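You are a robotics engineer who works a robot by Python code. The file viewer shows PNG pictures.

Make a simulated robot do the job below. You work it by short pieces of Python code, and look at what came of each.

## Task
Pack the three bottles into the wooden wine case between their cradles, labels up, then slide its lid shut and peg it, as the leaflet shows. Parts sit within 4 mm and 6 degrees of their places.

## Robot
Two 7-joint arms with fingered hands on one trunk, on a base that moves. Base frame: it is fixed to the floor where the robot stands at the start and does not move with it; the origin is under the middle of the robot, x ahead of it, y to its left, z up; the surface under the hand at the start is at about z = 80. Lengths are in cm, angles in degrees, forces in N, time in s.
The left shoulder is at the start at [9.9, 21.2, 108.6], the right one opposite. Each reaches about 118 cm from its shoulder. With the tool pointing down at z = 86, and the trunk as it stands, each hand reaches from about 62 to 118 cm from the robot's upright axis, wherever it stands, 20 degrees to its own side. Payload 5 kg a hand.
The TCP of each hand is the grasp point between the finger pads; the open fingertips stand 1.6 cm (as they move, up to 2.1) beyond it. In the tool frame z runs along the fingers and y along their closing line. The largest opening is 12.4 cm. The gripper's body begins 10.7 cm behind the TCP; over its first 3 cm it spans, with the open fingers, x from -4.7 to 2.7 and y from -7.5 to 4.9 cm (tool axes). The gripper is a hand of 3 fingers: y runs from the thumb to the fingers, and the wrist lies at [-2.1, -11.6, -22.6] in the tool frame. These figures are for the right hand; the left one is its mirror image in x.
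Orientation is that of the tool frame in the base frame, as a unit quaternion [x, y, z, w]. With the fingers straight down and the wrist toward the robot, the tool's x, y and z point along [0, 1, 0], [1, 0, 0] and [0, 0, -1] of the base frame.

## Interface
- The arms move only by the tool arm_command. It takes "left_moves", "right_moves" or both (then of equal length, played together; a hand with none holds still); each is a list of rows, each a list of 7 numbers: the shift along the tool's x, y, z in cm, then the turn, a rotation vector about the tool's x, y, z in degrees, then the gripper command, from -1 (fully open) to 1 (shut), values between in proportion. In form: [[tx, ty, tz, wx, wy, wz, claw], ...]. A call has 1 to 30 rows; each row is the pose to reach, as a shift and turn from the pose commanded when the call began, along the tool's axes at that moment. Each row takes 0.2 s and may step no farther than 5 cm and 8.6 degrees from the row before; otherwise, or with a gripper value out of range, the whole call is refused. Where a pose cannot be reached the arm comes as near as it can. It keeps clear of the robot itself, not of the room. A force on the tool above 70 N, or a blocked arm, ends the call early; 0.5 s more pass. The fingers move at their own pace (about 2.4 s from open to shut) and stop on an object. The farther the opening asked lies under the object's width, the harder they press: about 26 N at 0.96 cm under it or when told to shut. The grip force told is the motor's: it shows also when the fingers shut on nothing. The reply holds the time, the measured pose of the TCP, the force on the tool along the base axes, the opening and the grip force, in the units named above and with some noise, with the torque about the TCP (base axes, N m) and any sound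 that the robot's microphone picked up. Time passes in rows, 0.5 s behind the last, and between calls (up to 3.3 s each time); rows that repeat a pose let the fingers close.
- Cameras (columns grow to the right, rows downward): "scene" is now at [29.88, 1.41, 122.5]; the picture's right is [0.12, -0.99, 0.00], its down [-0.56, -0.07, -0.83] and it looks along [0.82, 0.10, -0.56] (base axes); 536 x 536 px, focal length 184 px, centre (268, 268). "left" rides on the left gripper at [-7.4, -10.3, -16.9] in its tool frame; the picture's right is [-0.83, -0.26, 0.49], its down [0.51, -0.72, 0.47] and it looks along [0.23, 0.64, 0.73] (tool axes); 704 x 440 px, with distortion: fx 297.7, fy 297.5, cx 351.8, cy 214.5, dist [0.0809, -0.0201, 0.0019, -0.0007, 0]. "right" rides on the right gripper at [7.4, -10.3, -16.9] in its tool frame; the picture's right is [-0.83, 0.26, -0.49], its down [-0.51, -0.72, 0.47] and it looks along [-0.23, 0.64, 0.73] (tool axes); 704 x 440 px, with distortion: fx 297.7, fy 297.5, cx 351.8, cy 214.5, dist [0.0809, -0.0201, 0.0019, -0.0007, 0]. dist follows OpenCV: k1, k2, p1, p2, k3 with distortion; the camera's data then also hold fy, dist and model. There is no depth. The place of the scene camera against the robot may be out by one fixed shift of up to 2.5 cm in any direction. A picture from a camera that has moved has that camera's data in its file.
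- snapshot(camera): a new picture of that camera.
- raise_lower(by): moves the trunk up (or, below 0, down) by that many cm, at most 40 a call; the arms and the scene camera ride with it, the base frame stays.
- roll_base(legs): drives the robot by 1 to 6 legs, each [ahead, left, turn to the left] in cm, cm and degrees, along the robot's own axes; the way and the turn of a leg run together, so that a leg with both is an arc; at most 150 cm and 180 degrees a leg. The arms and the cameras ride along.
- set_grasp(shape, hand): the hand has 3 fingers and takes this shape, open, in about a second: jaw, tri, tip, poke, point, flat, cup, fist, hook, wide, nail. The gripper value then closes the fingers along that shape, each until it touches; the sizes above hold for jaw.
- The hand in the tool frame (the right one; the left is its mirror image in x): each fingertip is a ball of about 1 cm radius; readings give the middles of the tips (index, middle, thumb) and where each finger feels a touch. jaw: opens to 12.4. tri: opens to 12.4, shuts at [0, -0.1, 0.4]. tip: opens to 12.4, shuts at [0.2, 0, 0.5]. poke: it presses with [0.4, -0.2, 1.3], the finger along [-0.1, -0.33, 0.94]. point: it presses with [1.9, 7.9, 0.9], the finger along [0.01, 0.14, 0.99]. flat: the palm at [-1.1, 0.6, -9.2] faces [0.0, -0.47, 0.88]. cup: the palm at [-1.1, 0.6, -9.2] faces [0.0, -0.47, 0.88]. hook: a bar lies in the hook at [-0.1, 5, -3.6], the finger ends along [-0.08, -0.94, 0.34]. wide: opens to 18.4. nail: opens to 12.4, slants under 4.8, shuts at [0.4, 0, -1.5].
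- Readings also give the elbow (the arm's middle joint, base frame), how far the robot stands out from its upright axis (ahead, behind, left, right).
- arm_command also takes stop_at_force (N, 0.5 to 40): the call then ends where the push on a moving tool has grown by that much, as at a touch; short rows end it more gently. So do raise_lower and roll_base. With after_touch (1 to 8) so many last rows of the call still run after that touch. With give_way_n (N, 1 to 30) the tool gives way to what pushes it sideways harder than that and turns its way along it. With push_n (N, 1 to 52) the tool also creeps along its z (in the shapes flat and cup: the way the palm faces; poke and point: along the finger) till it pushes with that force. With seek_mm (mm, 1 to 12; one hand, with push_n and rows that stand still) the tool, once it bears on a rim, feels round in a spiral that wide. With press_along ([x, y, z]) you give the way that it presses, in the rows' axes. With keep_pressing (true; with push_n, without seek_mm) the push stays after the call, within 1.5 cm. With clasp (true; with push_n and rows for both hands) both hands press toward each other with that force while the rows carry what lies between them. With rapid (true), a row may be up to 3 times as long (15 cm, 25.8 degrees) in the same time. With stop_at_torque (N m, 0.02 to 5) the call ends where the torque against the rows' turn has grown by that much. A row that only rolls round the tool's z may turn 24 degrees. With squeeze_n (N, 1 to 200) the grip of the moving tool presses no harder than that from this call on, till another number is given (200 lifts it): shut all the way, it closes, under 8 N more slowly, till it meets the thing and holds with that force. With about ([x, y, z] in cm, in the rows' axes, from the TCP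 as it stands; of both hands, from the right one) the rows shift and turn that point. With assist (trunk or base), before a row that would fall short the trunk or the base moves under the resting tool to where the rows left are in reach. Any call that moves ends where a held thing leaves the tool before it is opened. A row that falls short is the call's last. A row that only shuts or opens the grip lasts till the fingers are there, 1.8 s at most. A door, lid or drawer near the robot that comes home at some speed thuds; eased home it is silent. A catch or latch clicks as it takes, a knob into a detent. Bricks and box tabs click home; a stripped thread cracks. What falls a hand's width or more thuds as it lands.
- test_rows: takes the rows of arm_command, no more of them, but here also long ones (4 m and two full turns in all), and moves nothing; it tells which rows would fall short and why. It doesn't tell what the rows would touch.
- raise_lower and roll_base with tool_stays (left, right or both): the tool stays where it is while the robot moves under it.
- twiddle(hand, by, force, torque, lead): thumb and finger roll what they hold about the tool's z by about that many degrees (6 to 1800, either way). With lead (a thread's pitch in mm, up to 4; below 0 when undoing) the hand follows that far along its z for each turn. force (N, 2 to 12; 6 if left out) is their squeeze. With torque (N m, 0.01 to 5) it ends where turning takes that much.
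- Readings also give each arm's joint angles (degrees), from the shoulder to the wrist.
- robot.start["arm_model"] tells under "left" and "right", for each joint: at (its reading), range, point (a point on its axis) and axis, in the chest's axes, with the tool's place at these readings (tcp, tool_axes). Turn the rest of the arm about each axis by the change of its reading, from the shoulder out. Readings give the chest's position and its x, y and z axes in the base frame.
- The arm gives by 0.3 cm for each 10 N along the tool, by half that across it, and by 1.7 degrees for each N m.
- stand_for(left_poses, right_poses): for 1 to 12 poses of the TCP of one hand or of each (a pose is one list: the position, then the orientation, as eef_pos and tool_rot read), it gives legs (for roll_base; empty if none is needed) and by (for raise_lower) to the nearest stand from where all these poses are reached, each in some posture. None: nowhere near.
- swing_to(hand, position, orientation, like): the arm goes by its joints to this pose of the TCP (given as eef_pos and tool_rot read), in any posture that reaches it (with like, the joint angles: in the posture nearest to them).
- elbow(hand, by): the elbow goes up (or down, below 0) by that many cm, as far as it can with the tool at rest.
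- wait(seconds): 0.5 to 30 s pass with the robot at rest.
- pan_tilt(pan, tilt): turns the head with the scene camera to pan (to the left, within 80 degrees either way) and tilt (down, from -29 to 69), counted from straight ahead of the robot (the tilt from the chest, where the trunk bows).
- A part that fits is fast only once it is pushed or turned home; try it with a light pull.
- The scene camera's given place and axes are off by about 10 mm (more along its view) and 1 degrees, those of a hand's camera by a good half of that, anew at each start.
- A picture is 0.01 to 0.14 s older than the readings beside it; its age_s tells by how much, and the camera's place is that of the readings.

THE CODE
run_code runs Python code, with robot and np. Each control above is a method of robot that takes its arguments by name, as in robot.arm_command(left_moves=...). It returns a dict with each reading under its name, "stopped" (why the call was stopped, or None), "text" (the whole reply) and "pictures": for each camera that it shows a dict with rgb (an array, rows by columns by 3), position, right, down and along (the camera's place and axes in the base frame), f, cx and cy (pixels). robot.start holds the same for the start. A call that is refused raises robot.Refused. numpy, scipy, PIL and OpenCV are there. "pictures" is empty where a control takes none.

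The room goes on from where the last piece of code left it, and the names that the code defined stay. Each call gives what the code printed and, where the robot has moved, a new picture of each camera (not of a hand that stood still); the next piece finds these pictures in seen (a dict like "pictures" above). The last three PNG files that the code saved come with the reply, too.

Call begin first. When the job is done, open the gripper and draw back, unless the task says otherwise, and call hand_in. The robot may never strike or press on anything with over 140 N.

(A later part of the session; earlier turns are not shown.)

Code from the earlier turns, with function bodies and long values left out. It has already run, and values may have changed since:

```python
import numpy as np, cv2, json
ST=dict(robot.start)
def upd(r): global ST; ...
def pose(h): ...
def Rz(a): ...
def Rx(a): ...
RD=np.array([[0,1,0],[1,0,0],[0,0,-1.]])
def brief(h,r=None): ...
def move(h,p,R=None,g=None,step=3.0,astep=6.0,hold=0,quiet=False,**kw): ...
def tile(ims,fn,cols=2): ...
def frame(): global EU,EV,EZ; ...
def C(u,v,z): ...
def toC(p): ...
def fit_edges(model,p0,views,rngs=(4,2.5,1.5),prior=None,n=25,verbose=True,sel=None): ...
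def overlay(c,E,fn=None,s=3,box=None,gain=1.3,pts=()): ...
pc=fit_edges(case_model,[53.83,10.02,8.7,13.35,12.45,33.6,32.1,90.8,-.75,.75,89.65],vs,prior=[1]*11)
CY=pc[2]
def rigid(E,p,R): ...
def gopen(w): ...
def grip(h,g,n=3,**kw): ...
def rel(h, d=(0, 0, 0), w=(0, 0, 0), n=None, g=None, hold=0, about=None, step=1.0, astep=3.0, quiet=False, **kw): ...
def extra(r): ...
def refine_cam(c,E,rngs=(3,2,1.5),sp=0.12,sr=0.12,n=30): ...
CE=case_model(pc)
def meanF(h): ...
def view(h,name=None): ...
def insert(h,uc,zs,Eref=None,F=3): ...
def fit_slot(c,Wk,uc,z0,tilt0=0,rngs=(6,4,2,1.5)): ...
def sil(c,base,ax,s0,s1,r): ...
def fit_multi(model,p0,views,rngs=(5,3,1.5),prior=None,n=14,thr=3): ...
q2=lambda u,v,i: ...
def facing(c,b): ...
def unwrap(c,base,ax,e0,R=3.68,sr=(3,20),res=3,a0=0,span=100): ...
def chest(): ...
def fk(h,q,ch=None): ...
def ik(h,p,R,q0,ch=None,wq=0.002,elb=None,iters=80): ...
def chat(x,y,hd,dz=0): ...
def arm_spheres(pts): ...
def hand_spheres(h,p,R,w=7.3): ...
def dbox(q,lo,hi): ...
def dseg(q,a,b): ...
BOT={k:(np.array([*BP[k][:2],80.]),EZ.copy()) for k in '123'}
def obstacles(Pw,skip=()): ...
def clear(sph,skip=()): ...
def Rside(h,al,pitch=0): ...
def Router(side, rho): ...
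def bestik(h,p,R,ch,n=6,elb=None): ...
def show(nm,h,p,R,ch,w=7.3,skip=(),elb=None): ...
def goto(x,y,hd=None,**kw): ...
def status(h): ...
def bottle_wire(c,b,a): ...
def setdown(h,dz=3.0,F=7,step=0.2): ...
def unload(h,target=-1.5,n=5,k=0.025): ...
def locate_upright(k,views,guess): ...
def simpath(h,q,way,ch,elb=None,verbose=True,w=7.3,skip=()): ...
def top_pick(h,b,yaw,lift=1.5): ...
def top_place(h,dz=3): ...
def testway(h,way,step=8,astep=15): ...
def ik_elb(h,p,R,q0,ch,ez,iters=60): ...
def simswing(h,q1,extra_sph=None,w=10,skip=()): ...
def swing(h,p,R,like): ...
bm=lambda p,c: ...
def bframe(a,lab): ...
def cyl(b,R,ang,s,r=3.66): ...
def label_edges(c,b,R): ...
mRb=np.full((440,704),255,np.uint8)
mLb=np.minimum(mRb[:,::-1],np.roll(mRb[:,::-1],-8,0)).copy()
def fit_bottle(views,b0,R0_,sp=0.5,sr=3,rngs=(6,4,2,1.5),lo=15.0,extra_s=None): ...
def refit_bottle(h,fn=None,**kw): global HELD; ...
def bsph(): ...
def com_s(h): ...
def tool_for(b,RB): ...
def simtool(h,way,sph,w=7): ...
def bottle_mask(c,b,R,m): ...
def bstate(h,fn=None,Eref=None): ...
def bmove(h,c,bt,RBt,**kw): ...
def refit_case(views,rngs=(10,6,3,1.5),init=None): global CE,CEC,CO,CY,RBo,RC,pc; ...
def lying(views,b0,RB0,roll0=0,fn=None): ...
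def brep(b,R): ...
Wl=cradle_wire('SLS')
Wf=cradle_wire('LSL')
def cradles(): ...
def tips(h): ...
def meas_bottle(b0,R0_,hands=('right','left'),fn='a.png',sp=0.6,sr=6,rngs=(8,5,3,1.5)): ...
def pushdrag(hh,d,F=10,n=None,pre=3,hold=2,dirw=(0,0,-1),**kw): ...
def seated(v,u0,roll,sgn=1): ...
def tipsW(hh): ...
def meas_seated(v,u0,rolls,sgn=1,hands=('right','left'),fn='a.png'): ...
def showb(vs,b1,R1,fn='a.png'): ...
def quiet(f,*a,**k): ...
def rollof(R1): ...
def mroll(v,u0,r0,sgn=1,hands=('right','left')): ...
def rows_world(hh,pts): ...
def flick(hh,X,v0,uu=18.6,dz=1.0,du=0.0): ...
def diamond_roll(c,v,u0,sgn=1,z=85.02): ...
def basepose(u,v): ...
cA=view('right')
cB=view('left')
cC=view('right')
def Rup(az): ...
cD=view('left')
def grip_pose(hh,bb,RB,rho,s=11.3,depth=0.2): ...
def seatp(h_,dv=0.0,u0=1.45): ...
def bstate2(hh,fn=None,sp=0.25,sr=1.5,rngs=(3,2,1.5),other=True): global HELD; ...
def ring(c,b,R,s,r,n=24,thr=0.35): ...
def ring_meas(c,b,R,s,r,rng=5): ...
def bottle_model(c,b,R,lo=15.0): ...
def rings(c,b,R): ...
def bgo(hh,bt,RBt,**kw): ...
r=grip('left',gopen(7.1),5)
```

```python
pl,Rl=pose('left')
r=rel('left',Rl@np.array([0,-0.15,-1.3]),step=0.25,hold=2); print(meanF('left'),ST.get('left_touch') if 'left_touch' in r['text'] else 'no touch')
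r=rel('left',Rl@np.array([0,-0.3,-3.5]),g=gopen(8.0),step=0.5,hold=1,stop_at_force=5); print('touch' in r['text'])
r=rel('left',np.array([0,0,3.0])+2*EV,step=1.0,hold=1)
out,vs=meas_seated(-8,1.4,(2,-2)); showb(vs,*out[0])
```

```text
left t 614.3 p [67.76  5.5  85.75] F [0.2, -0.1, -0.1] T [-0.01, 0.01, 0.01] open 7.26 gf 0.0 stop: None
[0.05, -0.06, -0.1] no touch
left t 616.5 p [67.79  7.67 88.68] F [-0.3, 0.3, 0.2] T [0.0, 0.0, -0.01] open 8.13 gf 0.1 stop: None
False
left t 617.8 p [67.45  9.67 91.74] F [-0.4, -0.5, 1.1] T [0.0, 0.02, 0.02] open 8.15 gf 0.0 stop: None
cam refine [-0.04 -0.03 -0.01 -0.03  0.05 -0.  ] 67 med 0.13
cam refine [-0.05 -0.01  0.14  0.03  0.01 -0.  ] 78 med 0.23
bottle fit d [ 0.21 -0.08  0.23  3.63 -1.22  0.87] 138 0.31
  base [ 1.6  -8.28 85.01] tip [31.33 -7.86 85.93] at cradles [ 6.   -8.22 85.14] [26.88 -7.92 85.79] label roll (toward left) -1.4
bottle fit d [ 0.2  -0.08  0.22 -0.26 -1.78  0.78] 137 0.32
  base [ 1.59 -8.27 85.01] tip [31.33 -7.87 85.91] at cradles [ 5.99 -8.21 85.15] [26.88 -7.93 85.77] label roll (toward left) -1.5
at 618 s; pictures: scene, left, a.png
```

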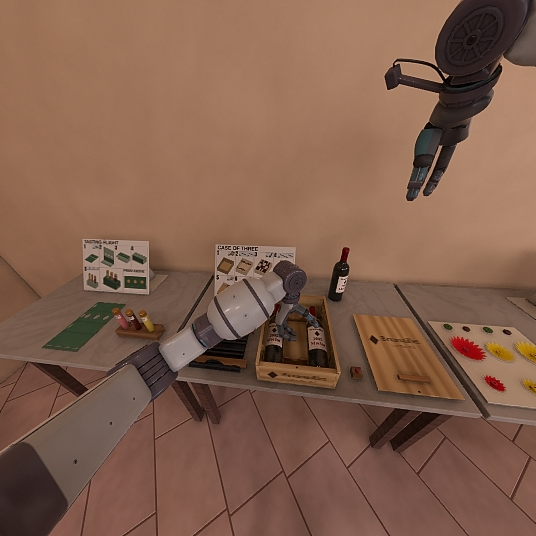

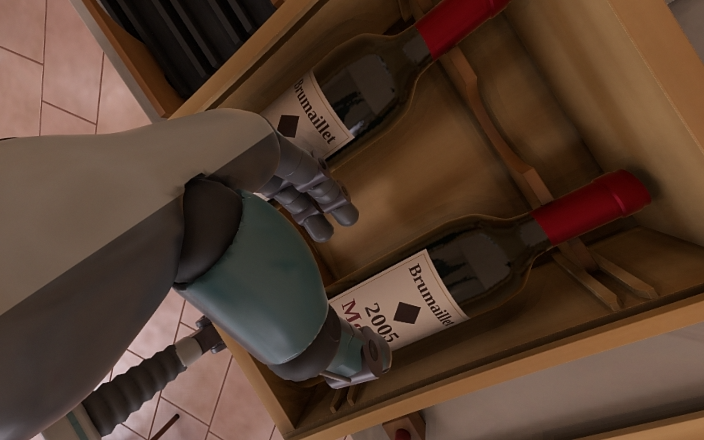

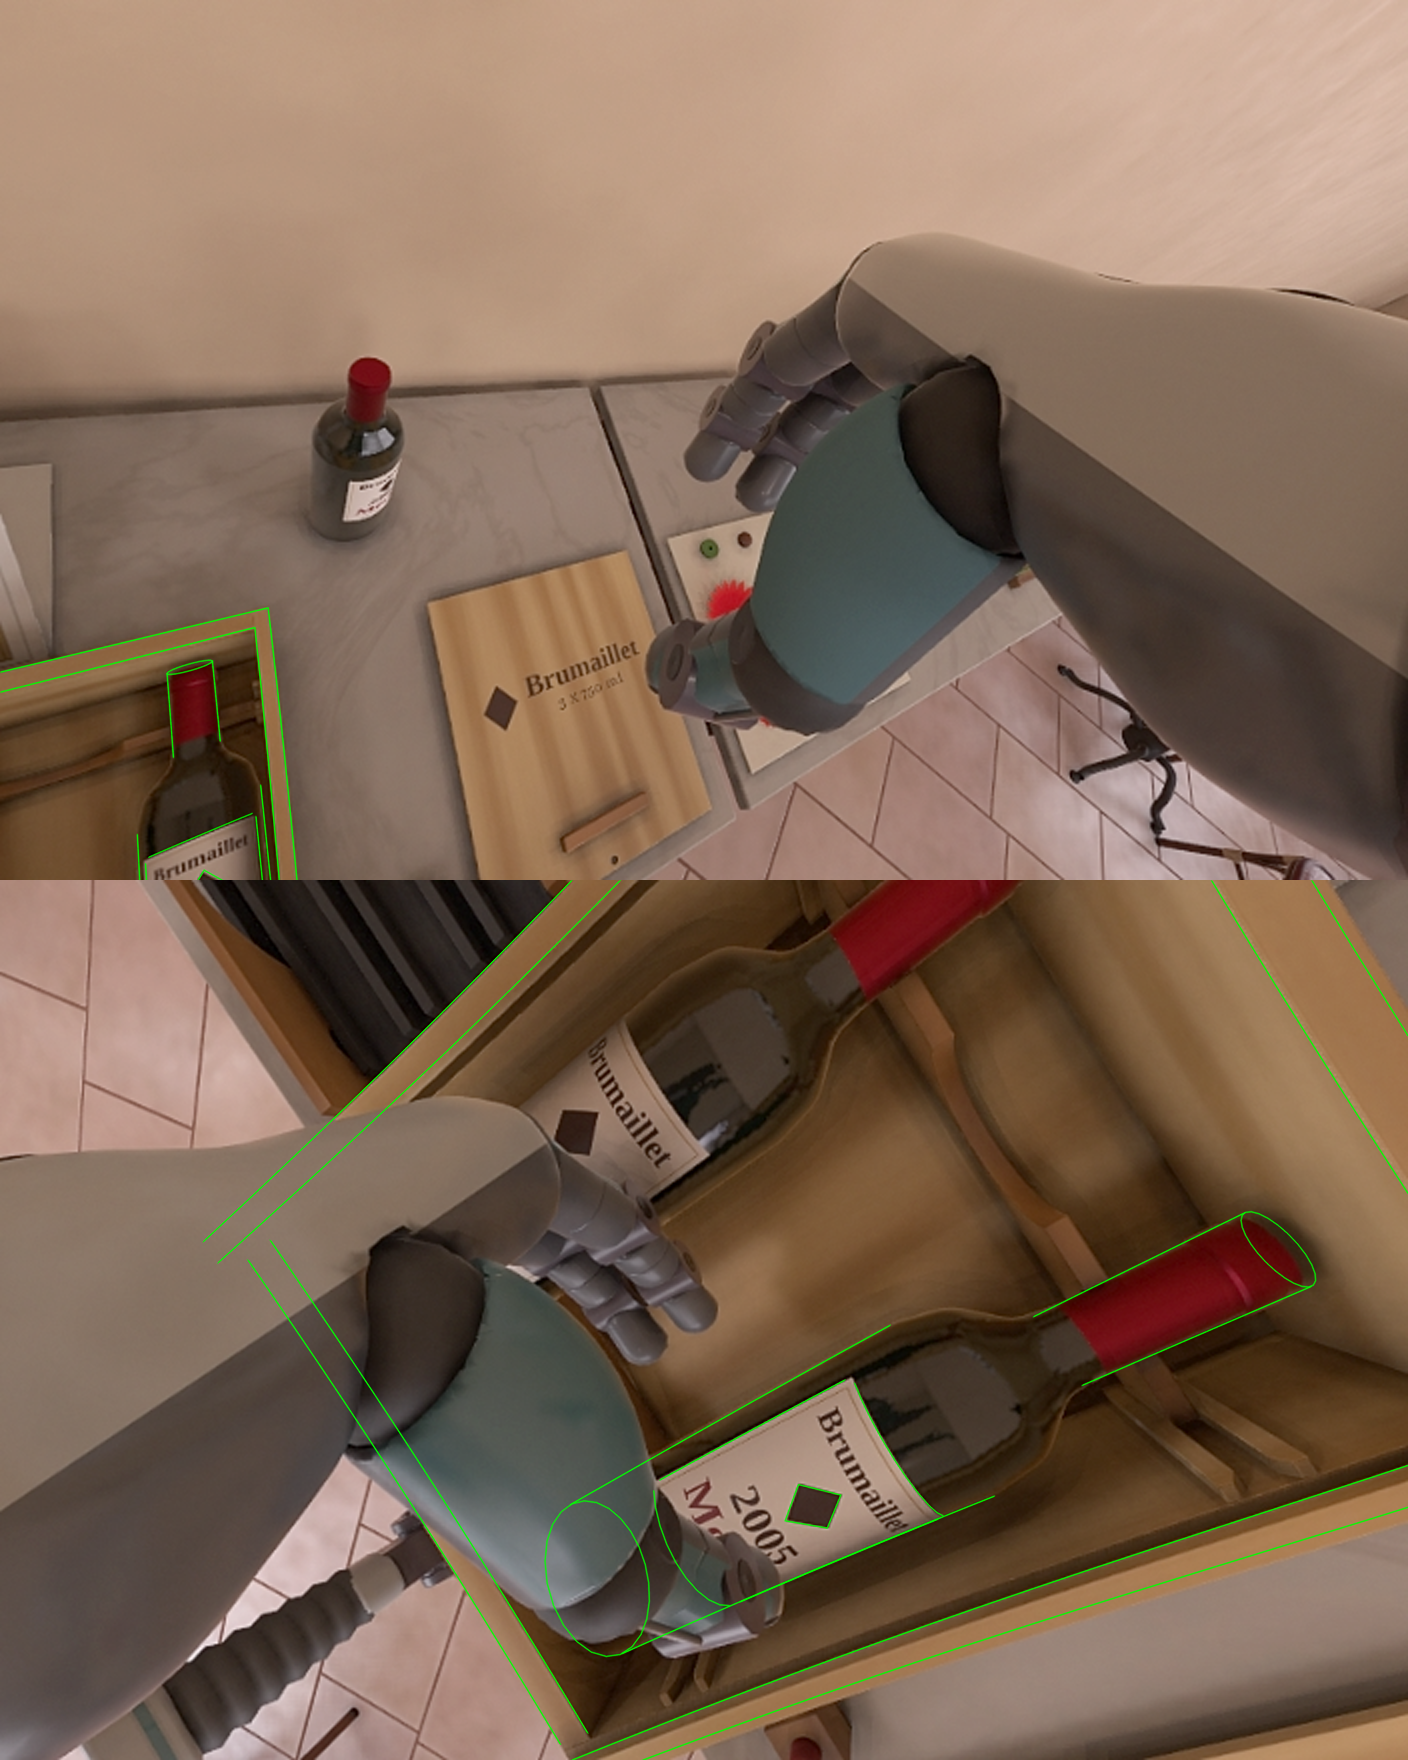

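```python
VS=[]
def vw(hh):
    c=view(hh); c['mask']=mRb if hh=='right' else mLb; return c
VS.append(vw('left'))
r=rel('left',np.array([0,0,9.0])+4*EV-4*EU,step=2.5,hold=2); VS.append(vw('left'))
r=move('left',C(10,22,118),Router(-1,15),step=3,astep=6,hold=2); VS.append(vw('left')); status('left')
testway('right',[(C(14,-22,112),Rz(30)@RD),(C(24,-16,104),Rz(65)@RD)])
r=move('right',C(14,-22,112),Rz(30)@RD,step=3,astep=7,hold=2); VS.append(vw('right'))
r=move('right',C(24,-16,104),Rz(65)@RD,step=3,astep=7,hold=2); VS.append(vw('right')); status('right')
```

```text
left t 619.4 p [ 62.82  13.11 100.42] F [0.5, -0.2, -0.7] T [0.01, 0.0, 0.0] open 8.15 gf 0.0 stop: None
left t 622.2 p [ 60.58  33.78 118.03] F [0.1, -1.0, 0.2] T [0.03, -0.02, -0.03] open 8.15 gf 0.1 stop: None
   err [0.25 0.05 0.03] [-0.23  0.08  0.11]
left q [126.1, 44.1, -107.5, 112.7, 94.8, -102.3, 154.5] elbow [31.99, 62.62, 147.68] arm clr (np.float64(41.88), 'caseL', 8)
8 rows: every row is in reach
right fingertips at the last pose, as now bent (base frame): [[80.4, 2.2, 103.4], [82.6, 1.1, 103.4], [78.3, -5.3, 103.7]]
right t 625.4 p [ 70.91  -9.05 111.91] F [-0.5, -0.5, 0.2] T [0.01, 0.03, 0.0] open 5.34 gf 0.3 stop: None
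   err [ 0.07  0.14 -0.09] [-0.3   0.17 -0.36]
right t 627.3 p [ 79.78  -1.89 104.11] F [0.0, 0.3, -0.8] T [0.02, -0.03, 0.01] open 5.34 gf 0.0 stop: None
   err [-0.05 -0.12  0.11] [ 0.42 -0.21  0.29]
right q [106.2, 51.8, -102.8, 94.1, 103.1, -42.9, -20.7] elbow [46.63, -44.82, 135.23] arm clr (np.float64(21.33), 'b2', 8)
at 627 s; pictures: scene, right, left
```

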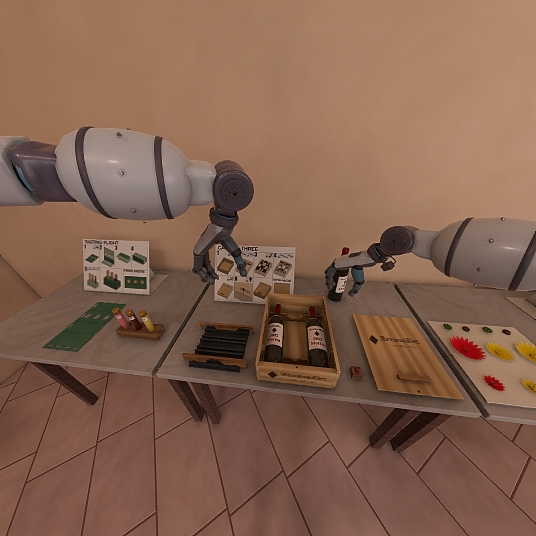

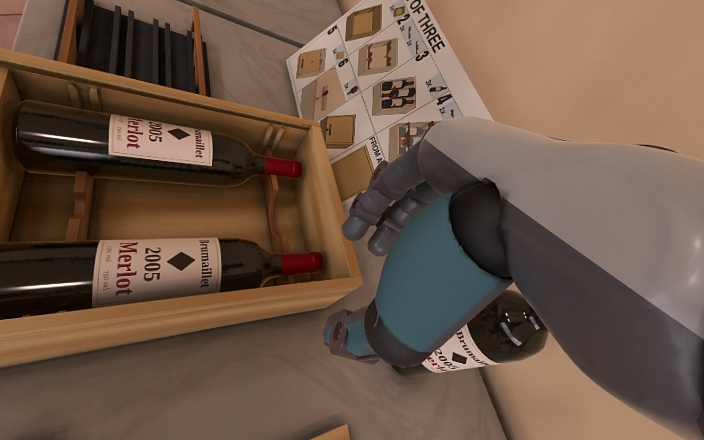

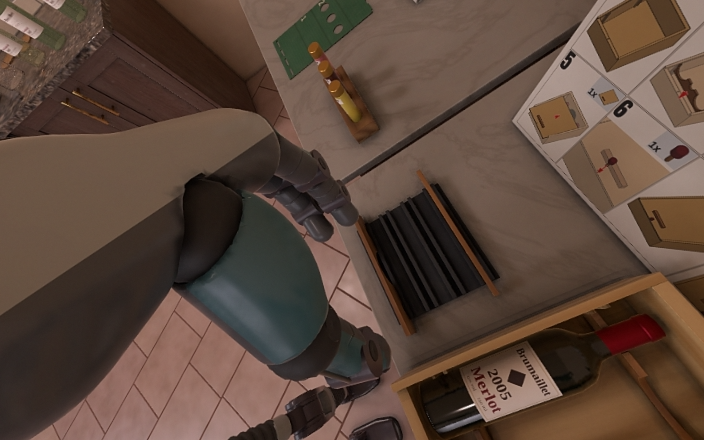

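```python
def case_views(VS,bots):
    out=[]
    for c in VS:
        c2=dict(c); m=c['mask']
        out.append(c2)
    return out
old=pc[:3].copy()
refit_case(VS,rngs=(4,2.5,1.5)); print('case moved',pc[:3]-old)
VR=[refine_cam(c,CE,rngs=(2.5,1.5),sp=0.1,sr=0.1) for c in VS]
Bs={}
for k,v_,idx in (('1',-8,(0,1,3,4)),('3',8,(0,1,2,3,4))):
    Bs[k]=fit_bottle([VR[i] for i in idx],*seated(v_,1.4,0),sp=0.3,sr=3,rngs=(5,3,2,1.5),lo=3); brep(*Bs[k])
def allw(c): 
    E=list(CE)
    for b_,R_ in Bs.values(): E+=bottle_wire(c,b_,R_[:,2])+label_edges(c,b_,R_)
    return E
tile([overlay(VR[i],allw(VR[i]),None,2) for i in (1,4)],'a.png',1)
```

```text
4 485 med 0.64 [53.8  10.35  8.62]
2.5 493 med 0.57 [53.79 10.33  8.64]
1.5 441 med 0.42 [53.78 10.34  8.64]
case moved [ 0.06 -0.14  0.08]
cam refine [-0.01  0.06 -0.1   0.03  0.    0.02] 76 med 0.22
cam refine [-0.01 -0.02  0.03 -0.01  0.02 -0.04] 102 med 0.23
cam refine [-0.06  0.    0.02 -0.    0.05 -0.04] 81 med 0.09
cam refine [ 0.01 -0.09  0.01 -0.02 -0.01 -0.01] 167 med 0.13
cam refine [-0.01  0.05  0.01  0.02  0.    0.01] 148 med 0.12
bottle fit d [ 0.06  0.02 -0.17  0.81  0.33  0.03] 401 0.37
  base [ 1.46 -7.99 85.02] tip [31.21 -7.98 84.92] at cradles [ 5.86 -7.99 85.01] [26.76 -7.98 84.94] label roll (toward left) -0.8
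bottle fit d [-0.03  0.18 -0.07 -5.37 -0.01  0.15] 454 0.27
  base [ 1.39  8.16 85.25] tip [31.14  8.22 84.83] at cradles [ 5.79  8.17 85.19] [26.69  8.21 84.89] label roll (toward left) 5.3
at 627 s; pictures: a.png
```

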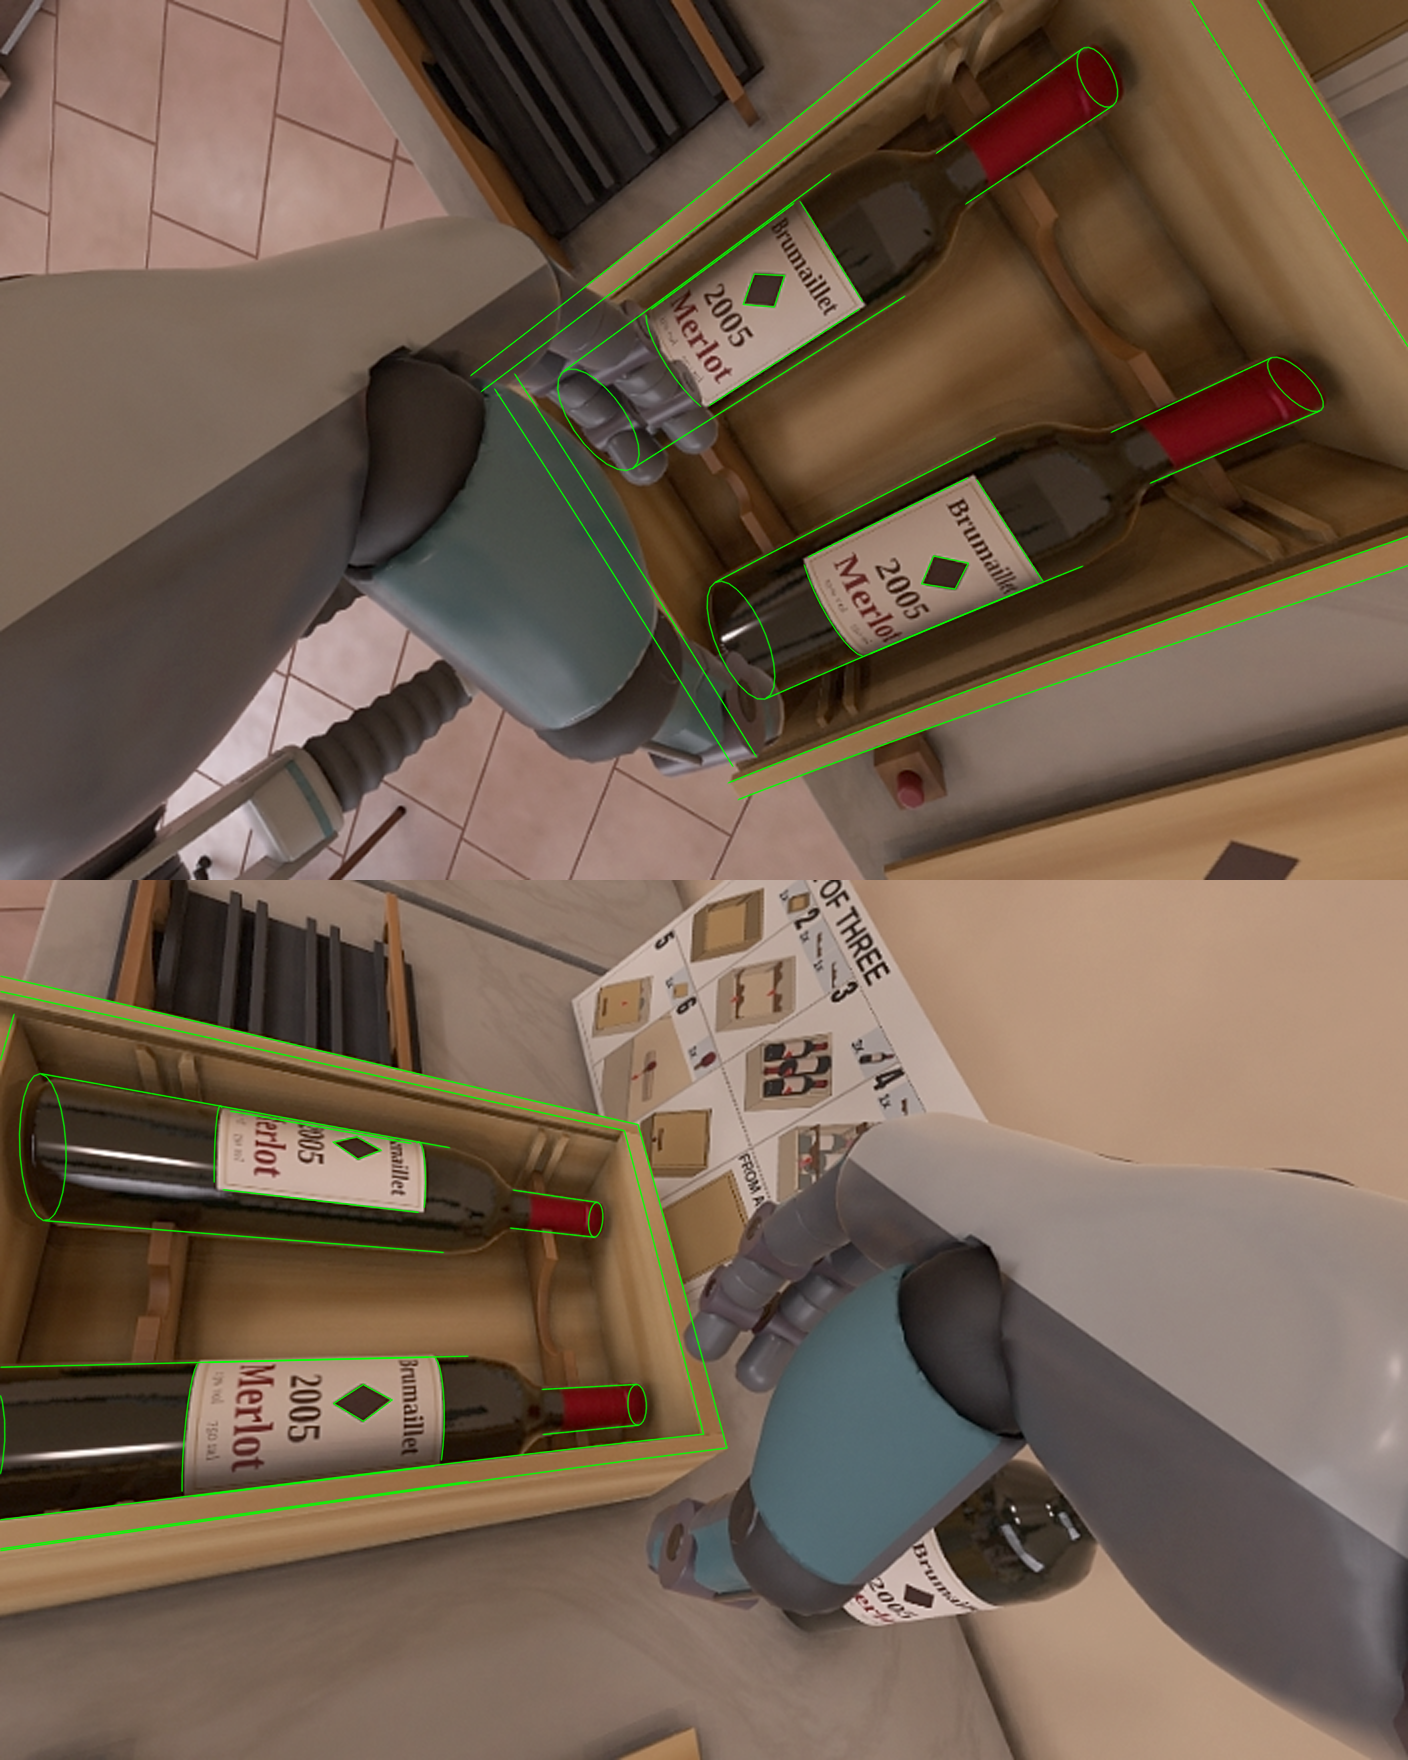

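```python
def masked(c,bots):
    c2=dict(c); m=c['mask']
    for b_,R_ in bots: m=bottle_mask(c,b_,R_,m)
    c2['mask']=m; return c2
VM=[masked(c,Bs.values()) for c in VR]
for nm,Wk,uc in (('front',Wf,5.93),('rear',Wl,26.8)):
    mod=lambda p:rigid(Wk,C(uc+p[0],p[1],p[2]),Rz(CY)@Rx(p[3]))
    for idx in ((0,),(1,),(3,),(4,),(0,1,3,4)):
        try: print(nm,idx,fit_edges(mod,[0,0,85.2,0],[VM[i] for i in idx],(3,2,1.5),prior=[.05,.3,.2,.3],n=4,verbose=False))
        except Exception as e: print(nm,idx,'fail')
for i,c in enumerate(VR):
    print(i,'diamond roll L',diamond_roll(c,8.17,1.39),' R',diamond_roll(c,-7.99,1.46))
c=VR[3]; overlay(c,cradles()+allw(c),'a.png',3,box=(0,100,420,440))
```

```text
front (0,) [ 0.   0.  85.2  0. ]
front (1,) [ 0.    0.11 84.83  0.05]
front (3,) [-0.01 -0.22 85.32  0.07]
front (4,) [ 0.02  0.47 84.84 -0.  ]
front (0, 1, 3, 4) [ 0.03  0.21 84.9   0.01]
rear (0,) [ 0.03  0.09 85.08  0.05]
rear (1,) [-0.01  0.18 85.31 -0.01]
rear (3,) [-0.75 -0.4  86.36 -0.04]
rear (4,) [-0.21 -0.18 85.56 -0.43]
rear (0, 1, 3, 4) [ 0.06  0.13 84.88  0.64]
0 diamond roll L 6.208539107135036  R -1.0445685157088496
1 diamond roll L 6.352140694043797  R -1.009906573162632
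code102:9: RuntimeWarning: invalid value encountered in scalar divide
  return float((A[j]*w).sum()/w.sum())
2 diamond roll L 6.142304816577022  R nan
3 diamond roll L 6.301568133881664  R -0.9683009604483082
4 diamond roll L 6.395584940166029  R -0.9604290569146186
at 627 s; pictures: a.png
```

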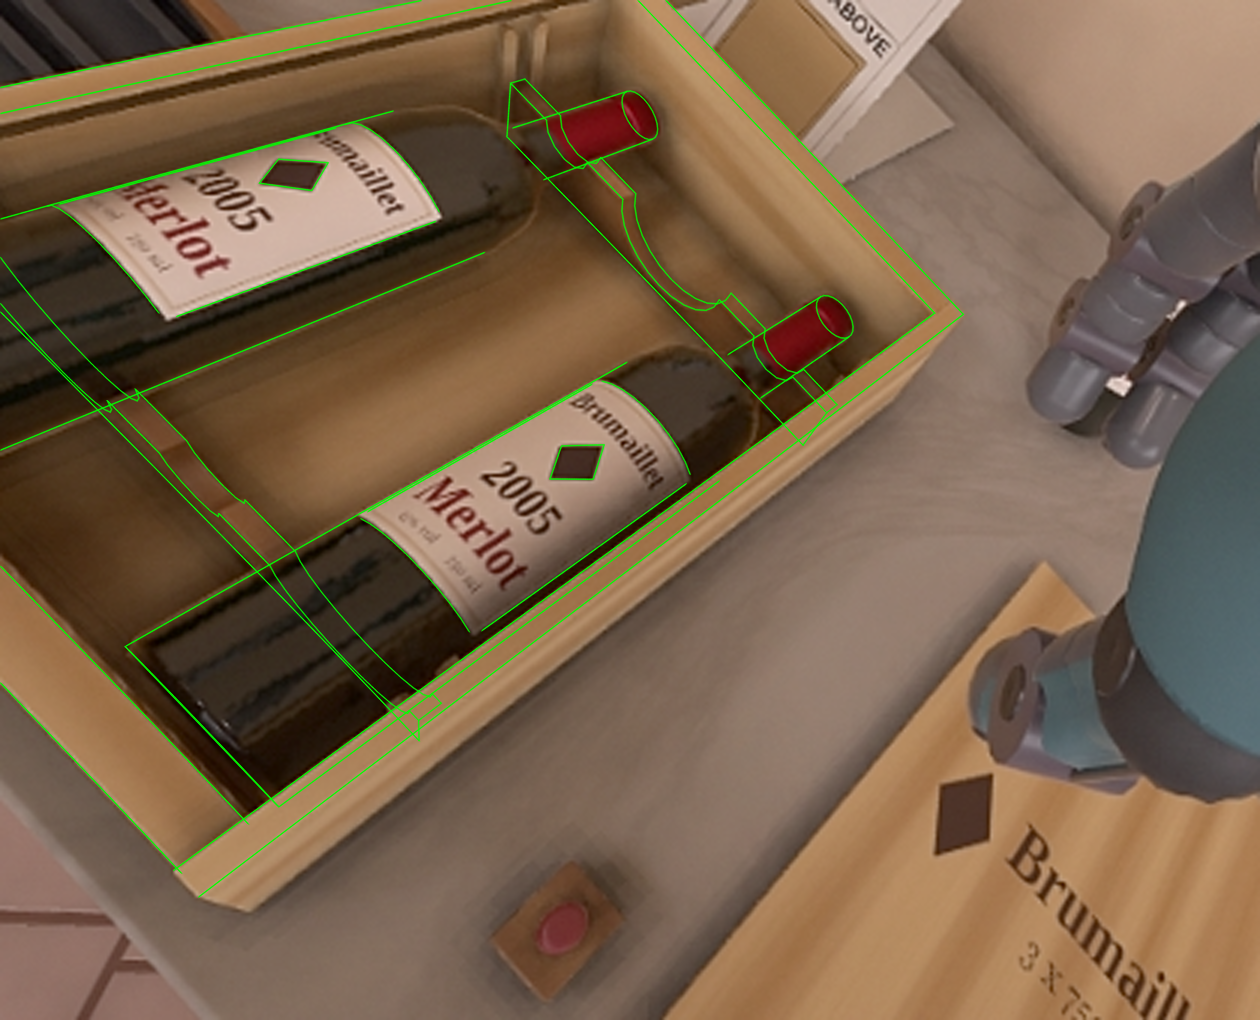

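```python
for nm,c in (('cB 525',cB),('cA 525',cA),('cC 530',cC),('cD 537',cD)):
    c2=quiet(refine_cam,c,CE,rngs=(4,2.5,1.5),sp=0.2,sr=0.1)
    print(nm,diamond_roll(c2,8.17,1.39))
```

```text
cB 525 -5.456306969182535
cA 525 -4.739907536132158
cC 530 -4.887695227218142
cD 537 -4.8095034711635005
at 627 s; pictures: none, as the robot has not moved
```

```python
BOT['1']=(Bs['1'][0],Bs['1'][1][:,2].copy()); BOT['3']=(Bs['3'][0],Bs['3'][1][:,2].copy())
for rho in (36,40,44):
    Rr=Router(1,rho); th=C(18.6,8.8,89.2); p_=th-Rr@np.array([0,-4.35,0.43])
    print(rho,clear(hand_spheres('right',p_-0.9*EV,Rr,6.7)[5:],skip=('b3',)))
Rr=Router(1,41); p_=C(18.6,8.8,95)-Rr@np.array([0,-4.35,0.43])
way=[(C(16,-10,112),Rz(-10)@RD),(p_+[0,0,6],Rr),(p_,Rr)]
simtool('right',way,[],w=6.7); simpath('right',np.array(ST['right_joint angles']),way+[(p_-[0,0,6],Rr)],chest()); testway('right',way+[(p_-[0,0,6],Rr)])
print(toC(pose('left')[0]))
```

```text
36 (np.float64(-0.49), 'b1', 6)
40 (np.float64(-0.39), 'b1', 6)
44 (np.float64(-0.29), 'b1', 7)
tool path clearance (np.float64(2.6), 'b3', 9, np.float64(1.0))
   q [106.  45. -93. 119.  54. -90.  93.] min margin 25 err 0.00 armclr 24.02 ('b2', 8) elbow [ 50. -40. 136.]
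   q [ 93.  30. -89.  95.  82. -82. 155.] min margin 17 err 0.02 armclr 24.15 ('caseR', 8) elbow [ 54. -29. 127.]
   q [ 87.  30. -88.  92.  77. -81. 153.] min margin 18 err 0.00 armclr 18.8 ('caseR', 8) elbow [ 53. -29. 122.]
   q [ 80.  28. -84.  89.  71. -80. 151.] min margin 20 err 0.00 armclr 13.24 ('caseR', 5) elbow [ 52. -28. 117.]
14 rows: every row is in reach
right fingertips at the last pose, as now bent (base frame): [[73.1, 16.1, 83.6], [70.6, 15.7, 83.6], [71.0, 21.5, 88.7]]
[ 10.02  22.1  118.06]
at 627 s; pictures: scene
```

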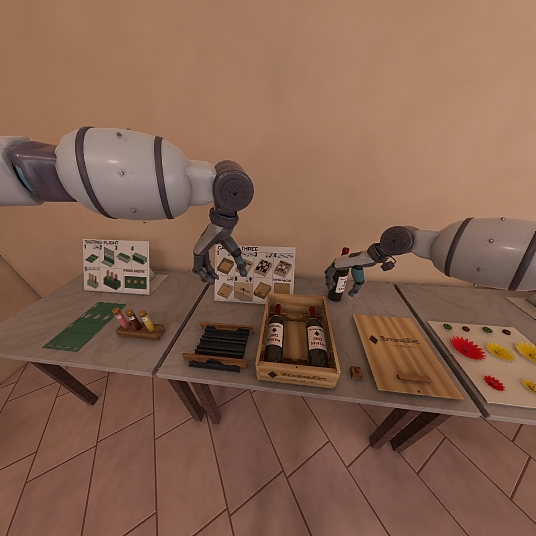

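```python
Rr=Router(1,44); th=C(19.0,8.85,89.2); p_=th-Rr@np.array([0,-3.8,0.43])
print(clear(hand_spheres('right',p_-0.9*EV,Rr,5.6)[5:],skip=('b3',)),clear(hand_spheres('right',p_,Rr,5.6)[5:]))
way=[(C(16,-10,112),Rz(-10)@RD),(p_+[0,0,11],Rr),(p_+[0,0,4],Rr)]
for a_,R_ in way: r=move('right',a_,R_,g=gopen(5.6),step=3,astep=7,hold=1,quiet=True)
status('right'); print(tipsW('right'))
def flick(hh,X,v0,uu=19.0,dz=1.0,du=0.0):
    t_=tipsW(hh)[2]
    r=rel(hh,(v0-t_[1])*EV+(uu-t_[0])*EU+[0,0,90.4-t_[2]],step=0.8,hold=1,quiet=True,stop_at_force=4); assert not r['stopped']
    r=rel(hh,[0,0,-1.6],step=0.2,stop_at_force=4,quiet=True); print('  touch',tipsW(hh)[2],ST[hh+'_force'],ST[hh+'_touch'] if hh+'_touch' in r['text'] else None)
    n=int(np.ceil(abs(X)/0.14)); D=X*EV+du*EU
    pts=[-EZ*dz*k/3 for k in(1,2,3)]+[-EZ*dz+D*k/n for k in range(1,n+1)]; pts+=[pts[-1]]
    back=min(abs(X),0.6)*np.sign(X)*EV
    pts+=[pts[-1]-back*0.6+EZ*0.5,pts[-1]-back+EZ*1.2,pts[-1]-back+EZ*2.2]
    upd(robot.arm_command(**{hh+'_moves':rows_world(hh,pts)}))
    rel(hh,[0,0,4.0],step=2,quiet=True); rel(hh,-3*EV,step=1.5,hold=1,quiet=True)
def meas2(v_,u0=1.4,sgn=1,extra_views=(),fn=None,r0=None):
    vs=[quiet(refine_cam,masked(vw(hh),Bs.values()),CE,rngs=(2.5,1.5),sp=0.08,sr=0.08) for hh in('right','left')]
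    vs[0]['mask']=mRb; vs[1]['mask']=mLb
    d0=diamond_roll(vs[1],v_,u0,sgn) if r0 is None else r0
    b_,R_=quiet(fit_bottle,vs,*seated(v_,u0,d0*0.6,sgn),sp=0.2,sr=3,rngs=(5,3,2,1.5),lo=3); print('diamond %.1f'%d0,end=' '); brep(b_,R_)
    if fn: showb(vs,b_,R_,fn)
    return b_,R_
b_,R_=meas2(8.0)
flick('right',-0.9,8.85)
b_,R_=meas2(8.0,fn='a.png')
```

```text
(np.float64(0.5), 'b1', 7) (np.float64(0.2), 'b3', 4)
right q [91.7, 29.6, -96.1, 91.2, 81.7, -71.8, 152.8] elbow [54.02, -28.46, 125.17] arm clr (np.float64(16.94), 'caseR', 8)
[[20.33  3.38 87.82]
 [17.76  3.4  87.64]
 [18.88  8.8  93.2 ]]
diamond 8.7   base [ 1.41  8.13 84.84] tip [31.16  8.1  85.28] at cradles [ 5.81  8.13 84.91] [26.71  8.1  85.21] label roll (toward left) 6.4
  touch [19.1   8.97 89.45] [0.5, 0.6, 3.4] [None, None, [0.0, -3.29, 0.76]]
diamond -10.6   base [ 1.39  8.17 84.89] tip [31.14  7.85 85.11] at cradles [ 5.79  8.12 84.92] [26.69  7.9  85.08] label roll (toward left) -11.6
at 644 s; pictures: scene, right, a.png
```

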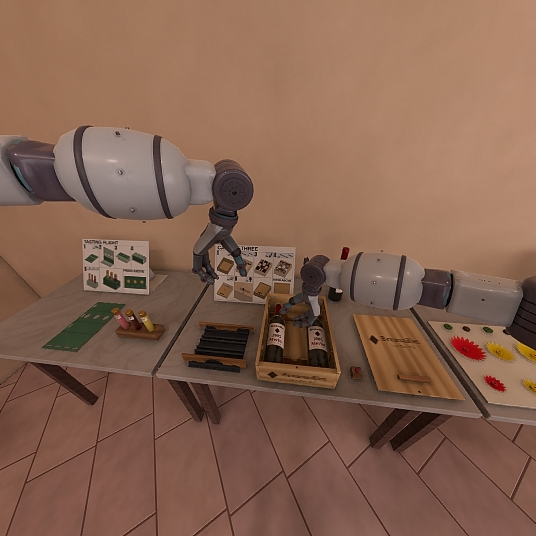

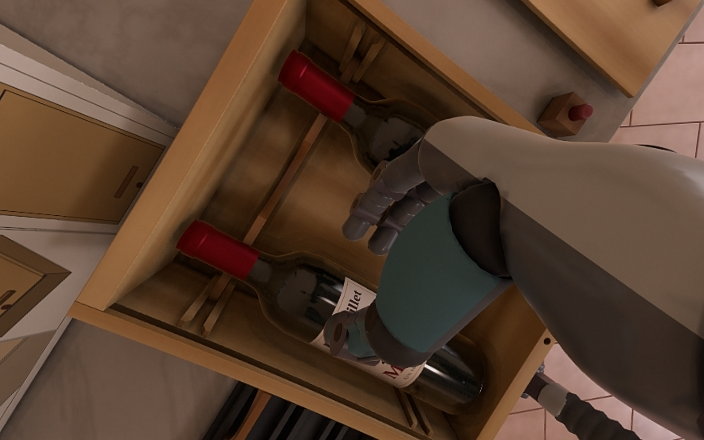

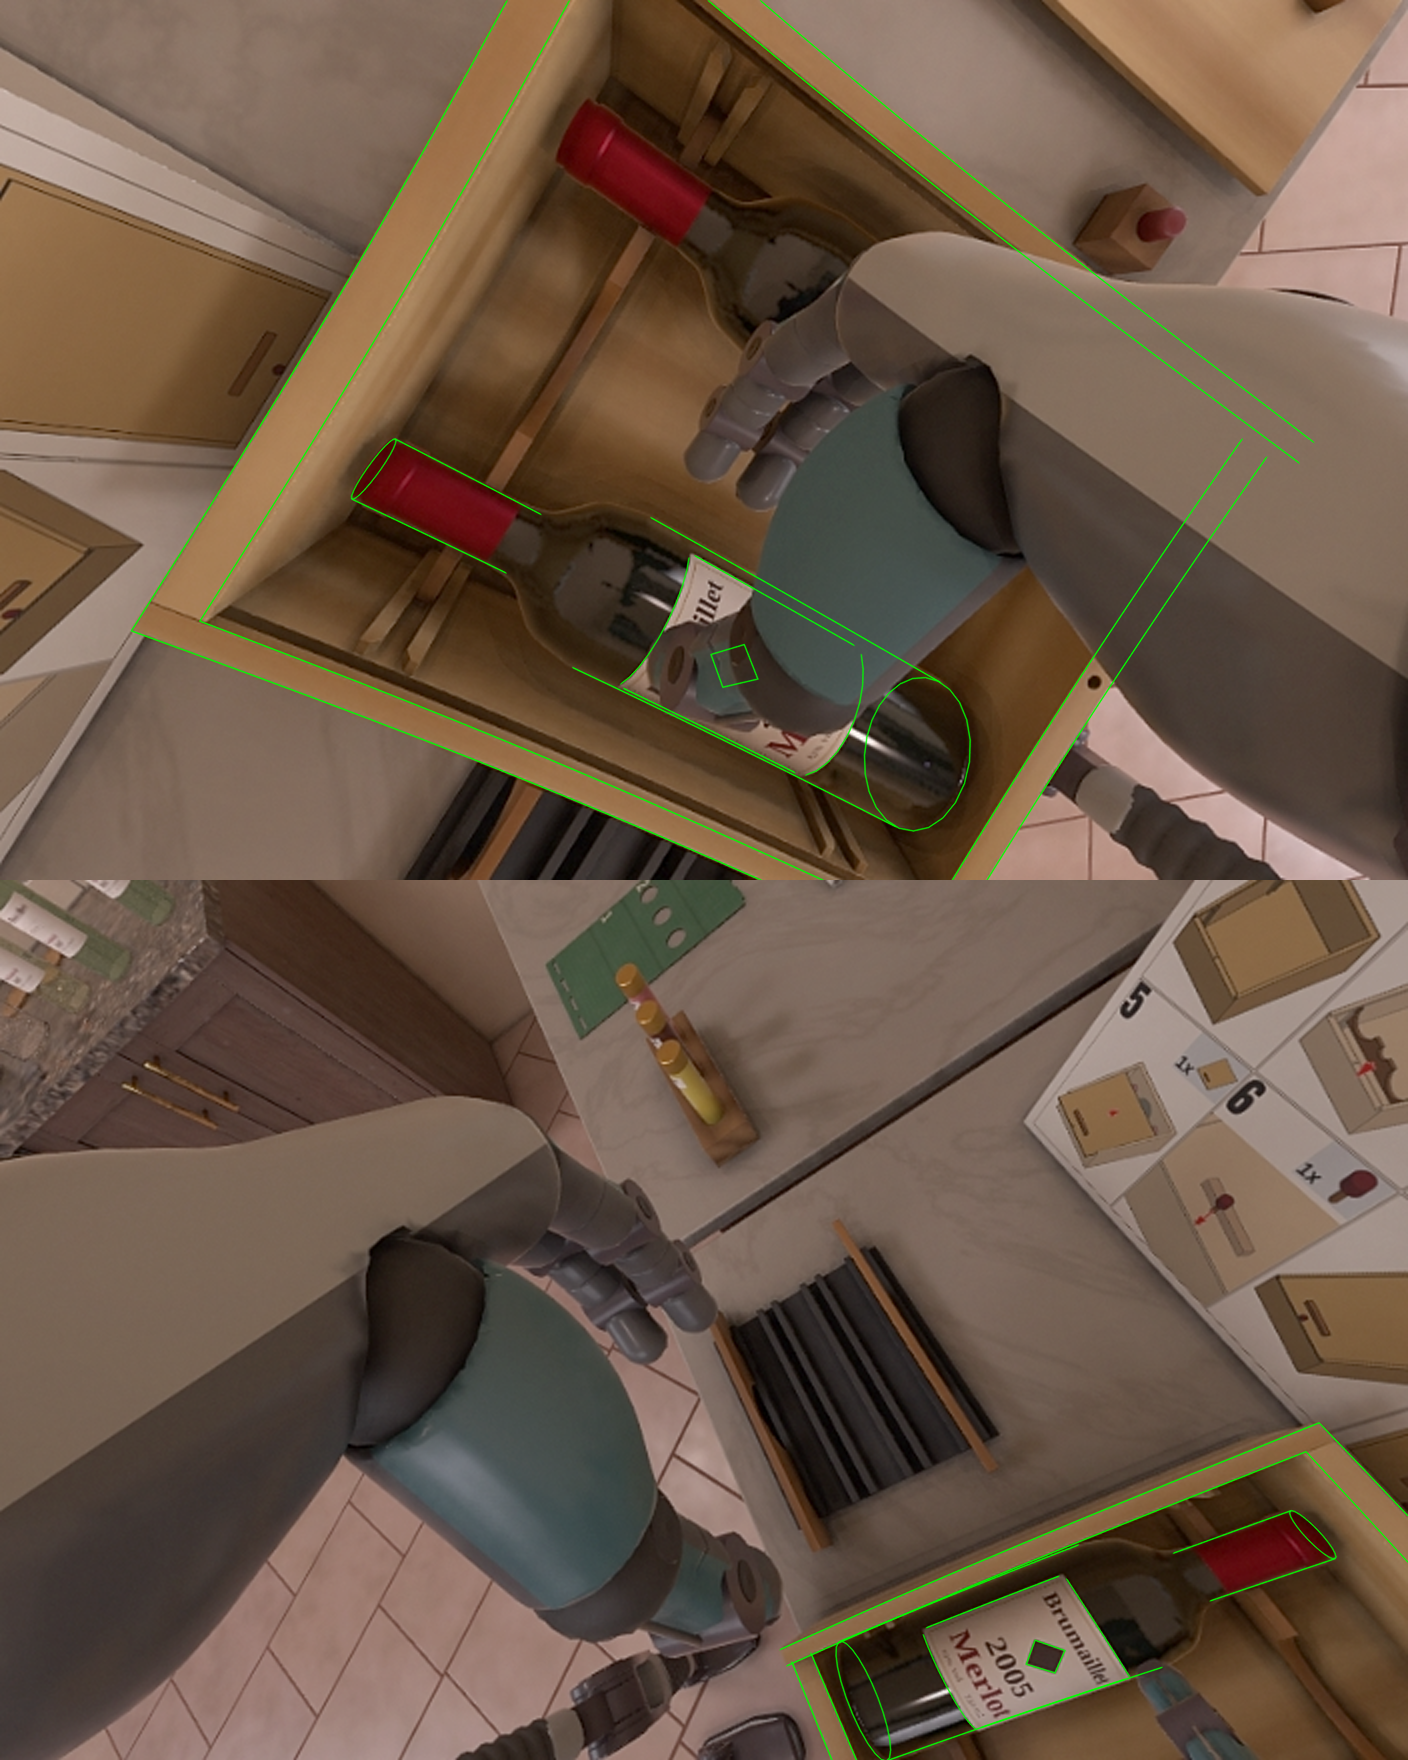

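```python
def phase(b_,R_,v_): return rollof(R_)-15.7*(toC(b_+4.5*R_[:,2])[1]-v_)
print('phase',phase(b_,R_,8.0))
log=[]
for X in (0.6,0.75):
    ph0=phase(b_,R_,8.0)
    flick('right',X,8.3)
    b_,R_=meas2(8.0); ph=phase(b_,R_,8.0); print(X,'phase',ph0,'->',ph); log.append((X,ph-ph0))
    if ph>-8: break
```

```text
phase -13.504190530126046
  touch [18.91  8.36 89.48] [0.4, -1.0, 4.8] [None, None, [0.01, -3.3, 0.95]]
diamond -8.9   base [ 1.49  8.47 84.88] tip [31.23  7.98 85.56] at cradles [ 5.89  8.4  84.98] [26.78  8.05 85.46] label roll (toward left) -13.7
0.6 phase -13.504190530126046 -> -19.934728370168063
  touch [19.08  8.35 89.39] [0.2, 0.2, 1.8] [None, None, [-0.04, -3.18, 0.86]]
diamond -8.4   base [ 1.4   8.29 84.93] tip [31.15  7.96 85.06] at cradles [ 5.8   8.24 84.95] [26.7   8.01 85.04] label roll (toward left) -11.5
0.75 phase -19.934728370168063 -> -15.177588856476879
at 666 s; pictures: scene, right
```

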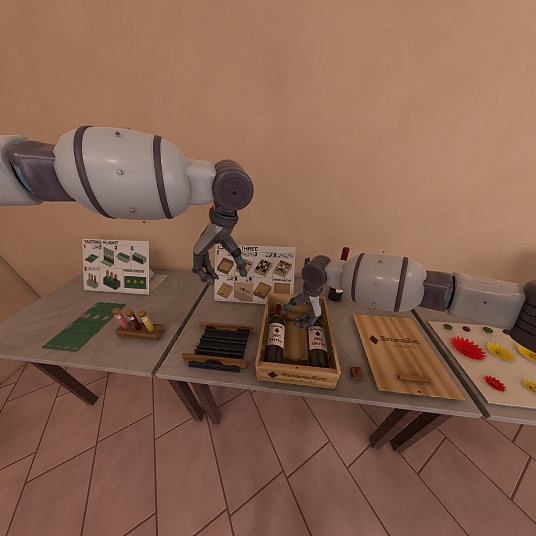

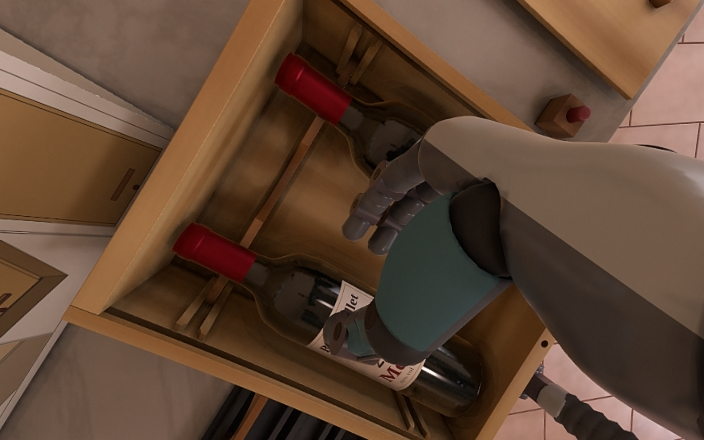

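```python
def dia(v_=8.0,u0=1.4,sgn=1):
    c=quiet(refine_cam,masked(vw('left'),Bs.values()),CE,rngs=(2.5,1.5),sp=0.08,sr=0.08); return diamond_roll(c,v_,u0,sgn)
d=-8.4
for X in (0.95,1.1,1.25):
    flick('right',X,8.35)
    d1=dia(); print(X,d,'->',d1); d=d1
    if d>-4: break
b_,R_=meas2(8.0,fn='a.png')
```

```text
touch [19.01  8.41 89.43] [0.4, -0.6, 2.9] [None, None, [0.01, -3.29, 0.87]]
0.95 -8.4 -> -8.054168350703996
  touch [19.12  8.35 89.34] [0.8, -0.2, 3.1] [None, None, [0.04, -3.24, 0.84]]
1.1 -8.054168350703996 -> -7.820595344081574
  touch [19.06  8.25 89.45] [-0.1, -0.9, 3.7] [None, None, [-0.03, -3.23, 0.94]]
1.25 -7.820595344081574 -> -7.672620030185379
diamond -7.7   base [ 1.49  8.18 84.93] tip [31.23  8.04 85.53] at cradles [ 5.89  8.16 85.01] [26.78  8.06 85.44] label roll (toward left) -9.6
at 700 s; pictures: scene, right, a.png
```

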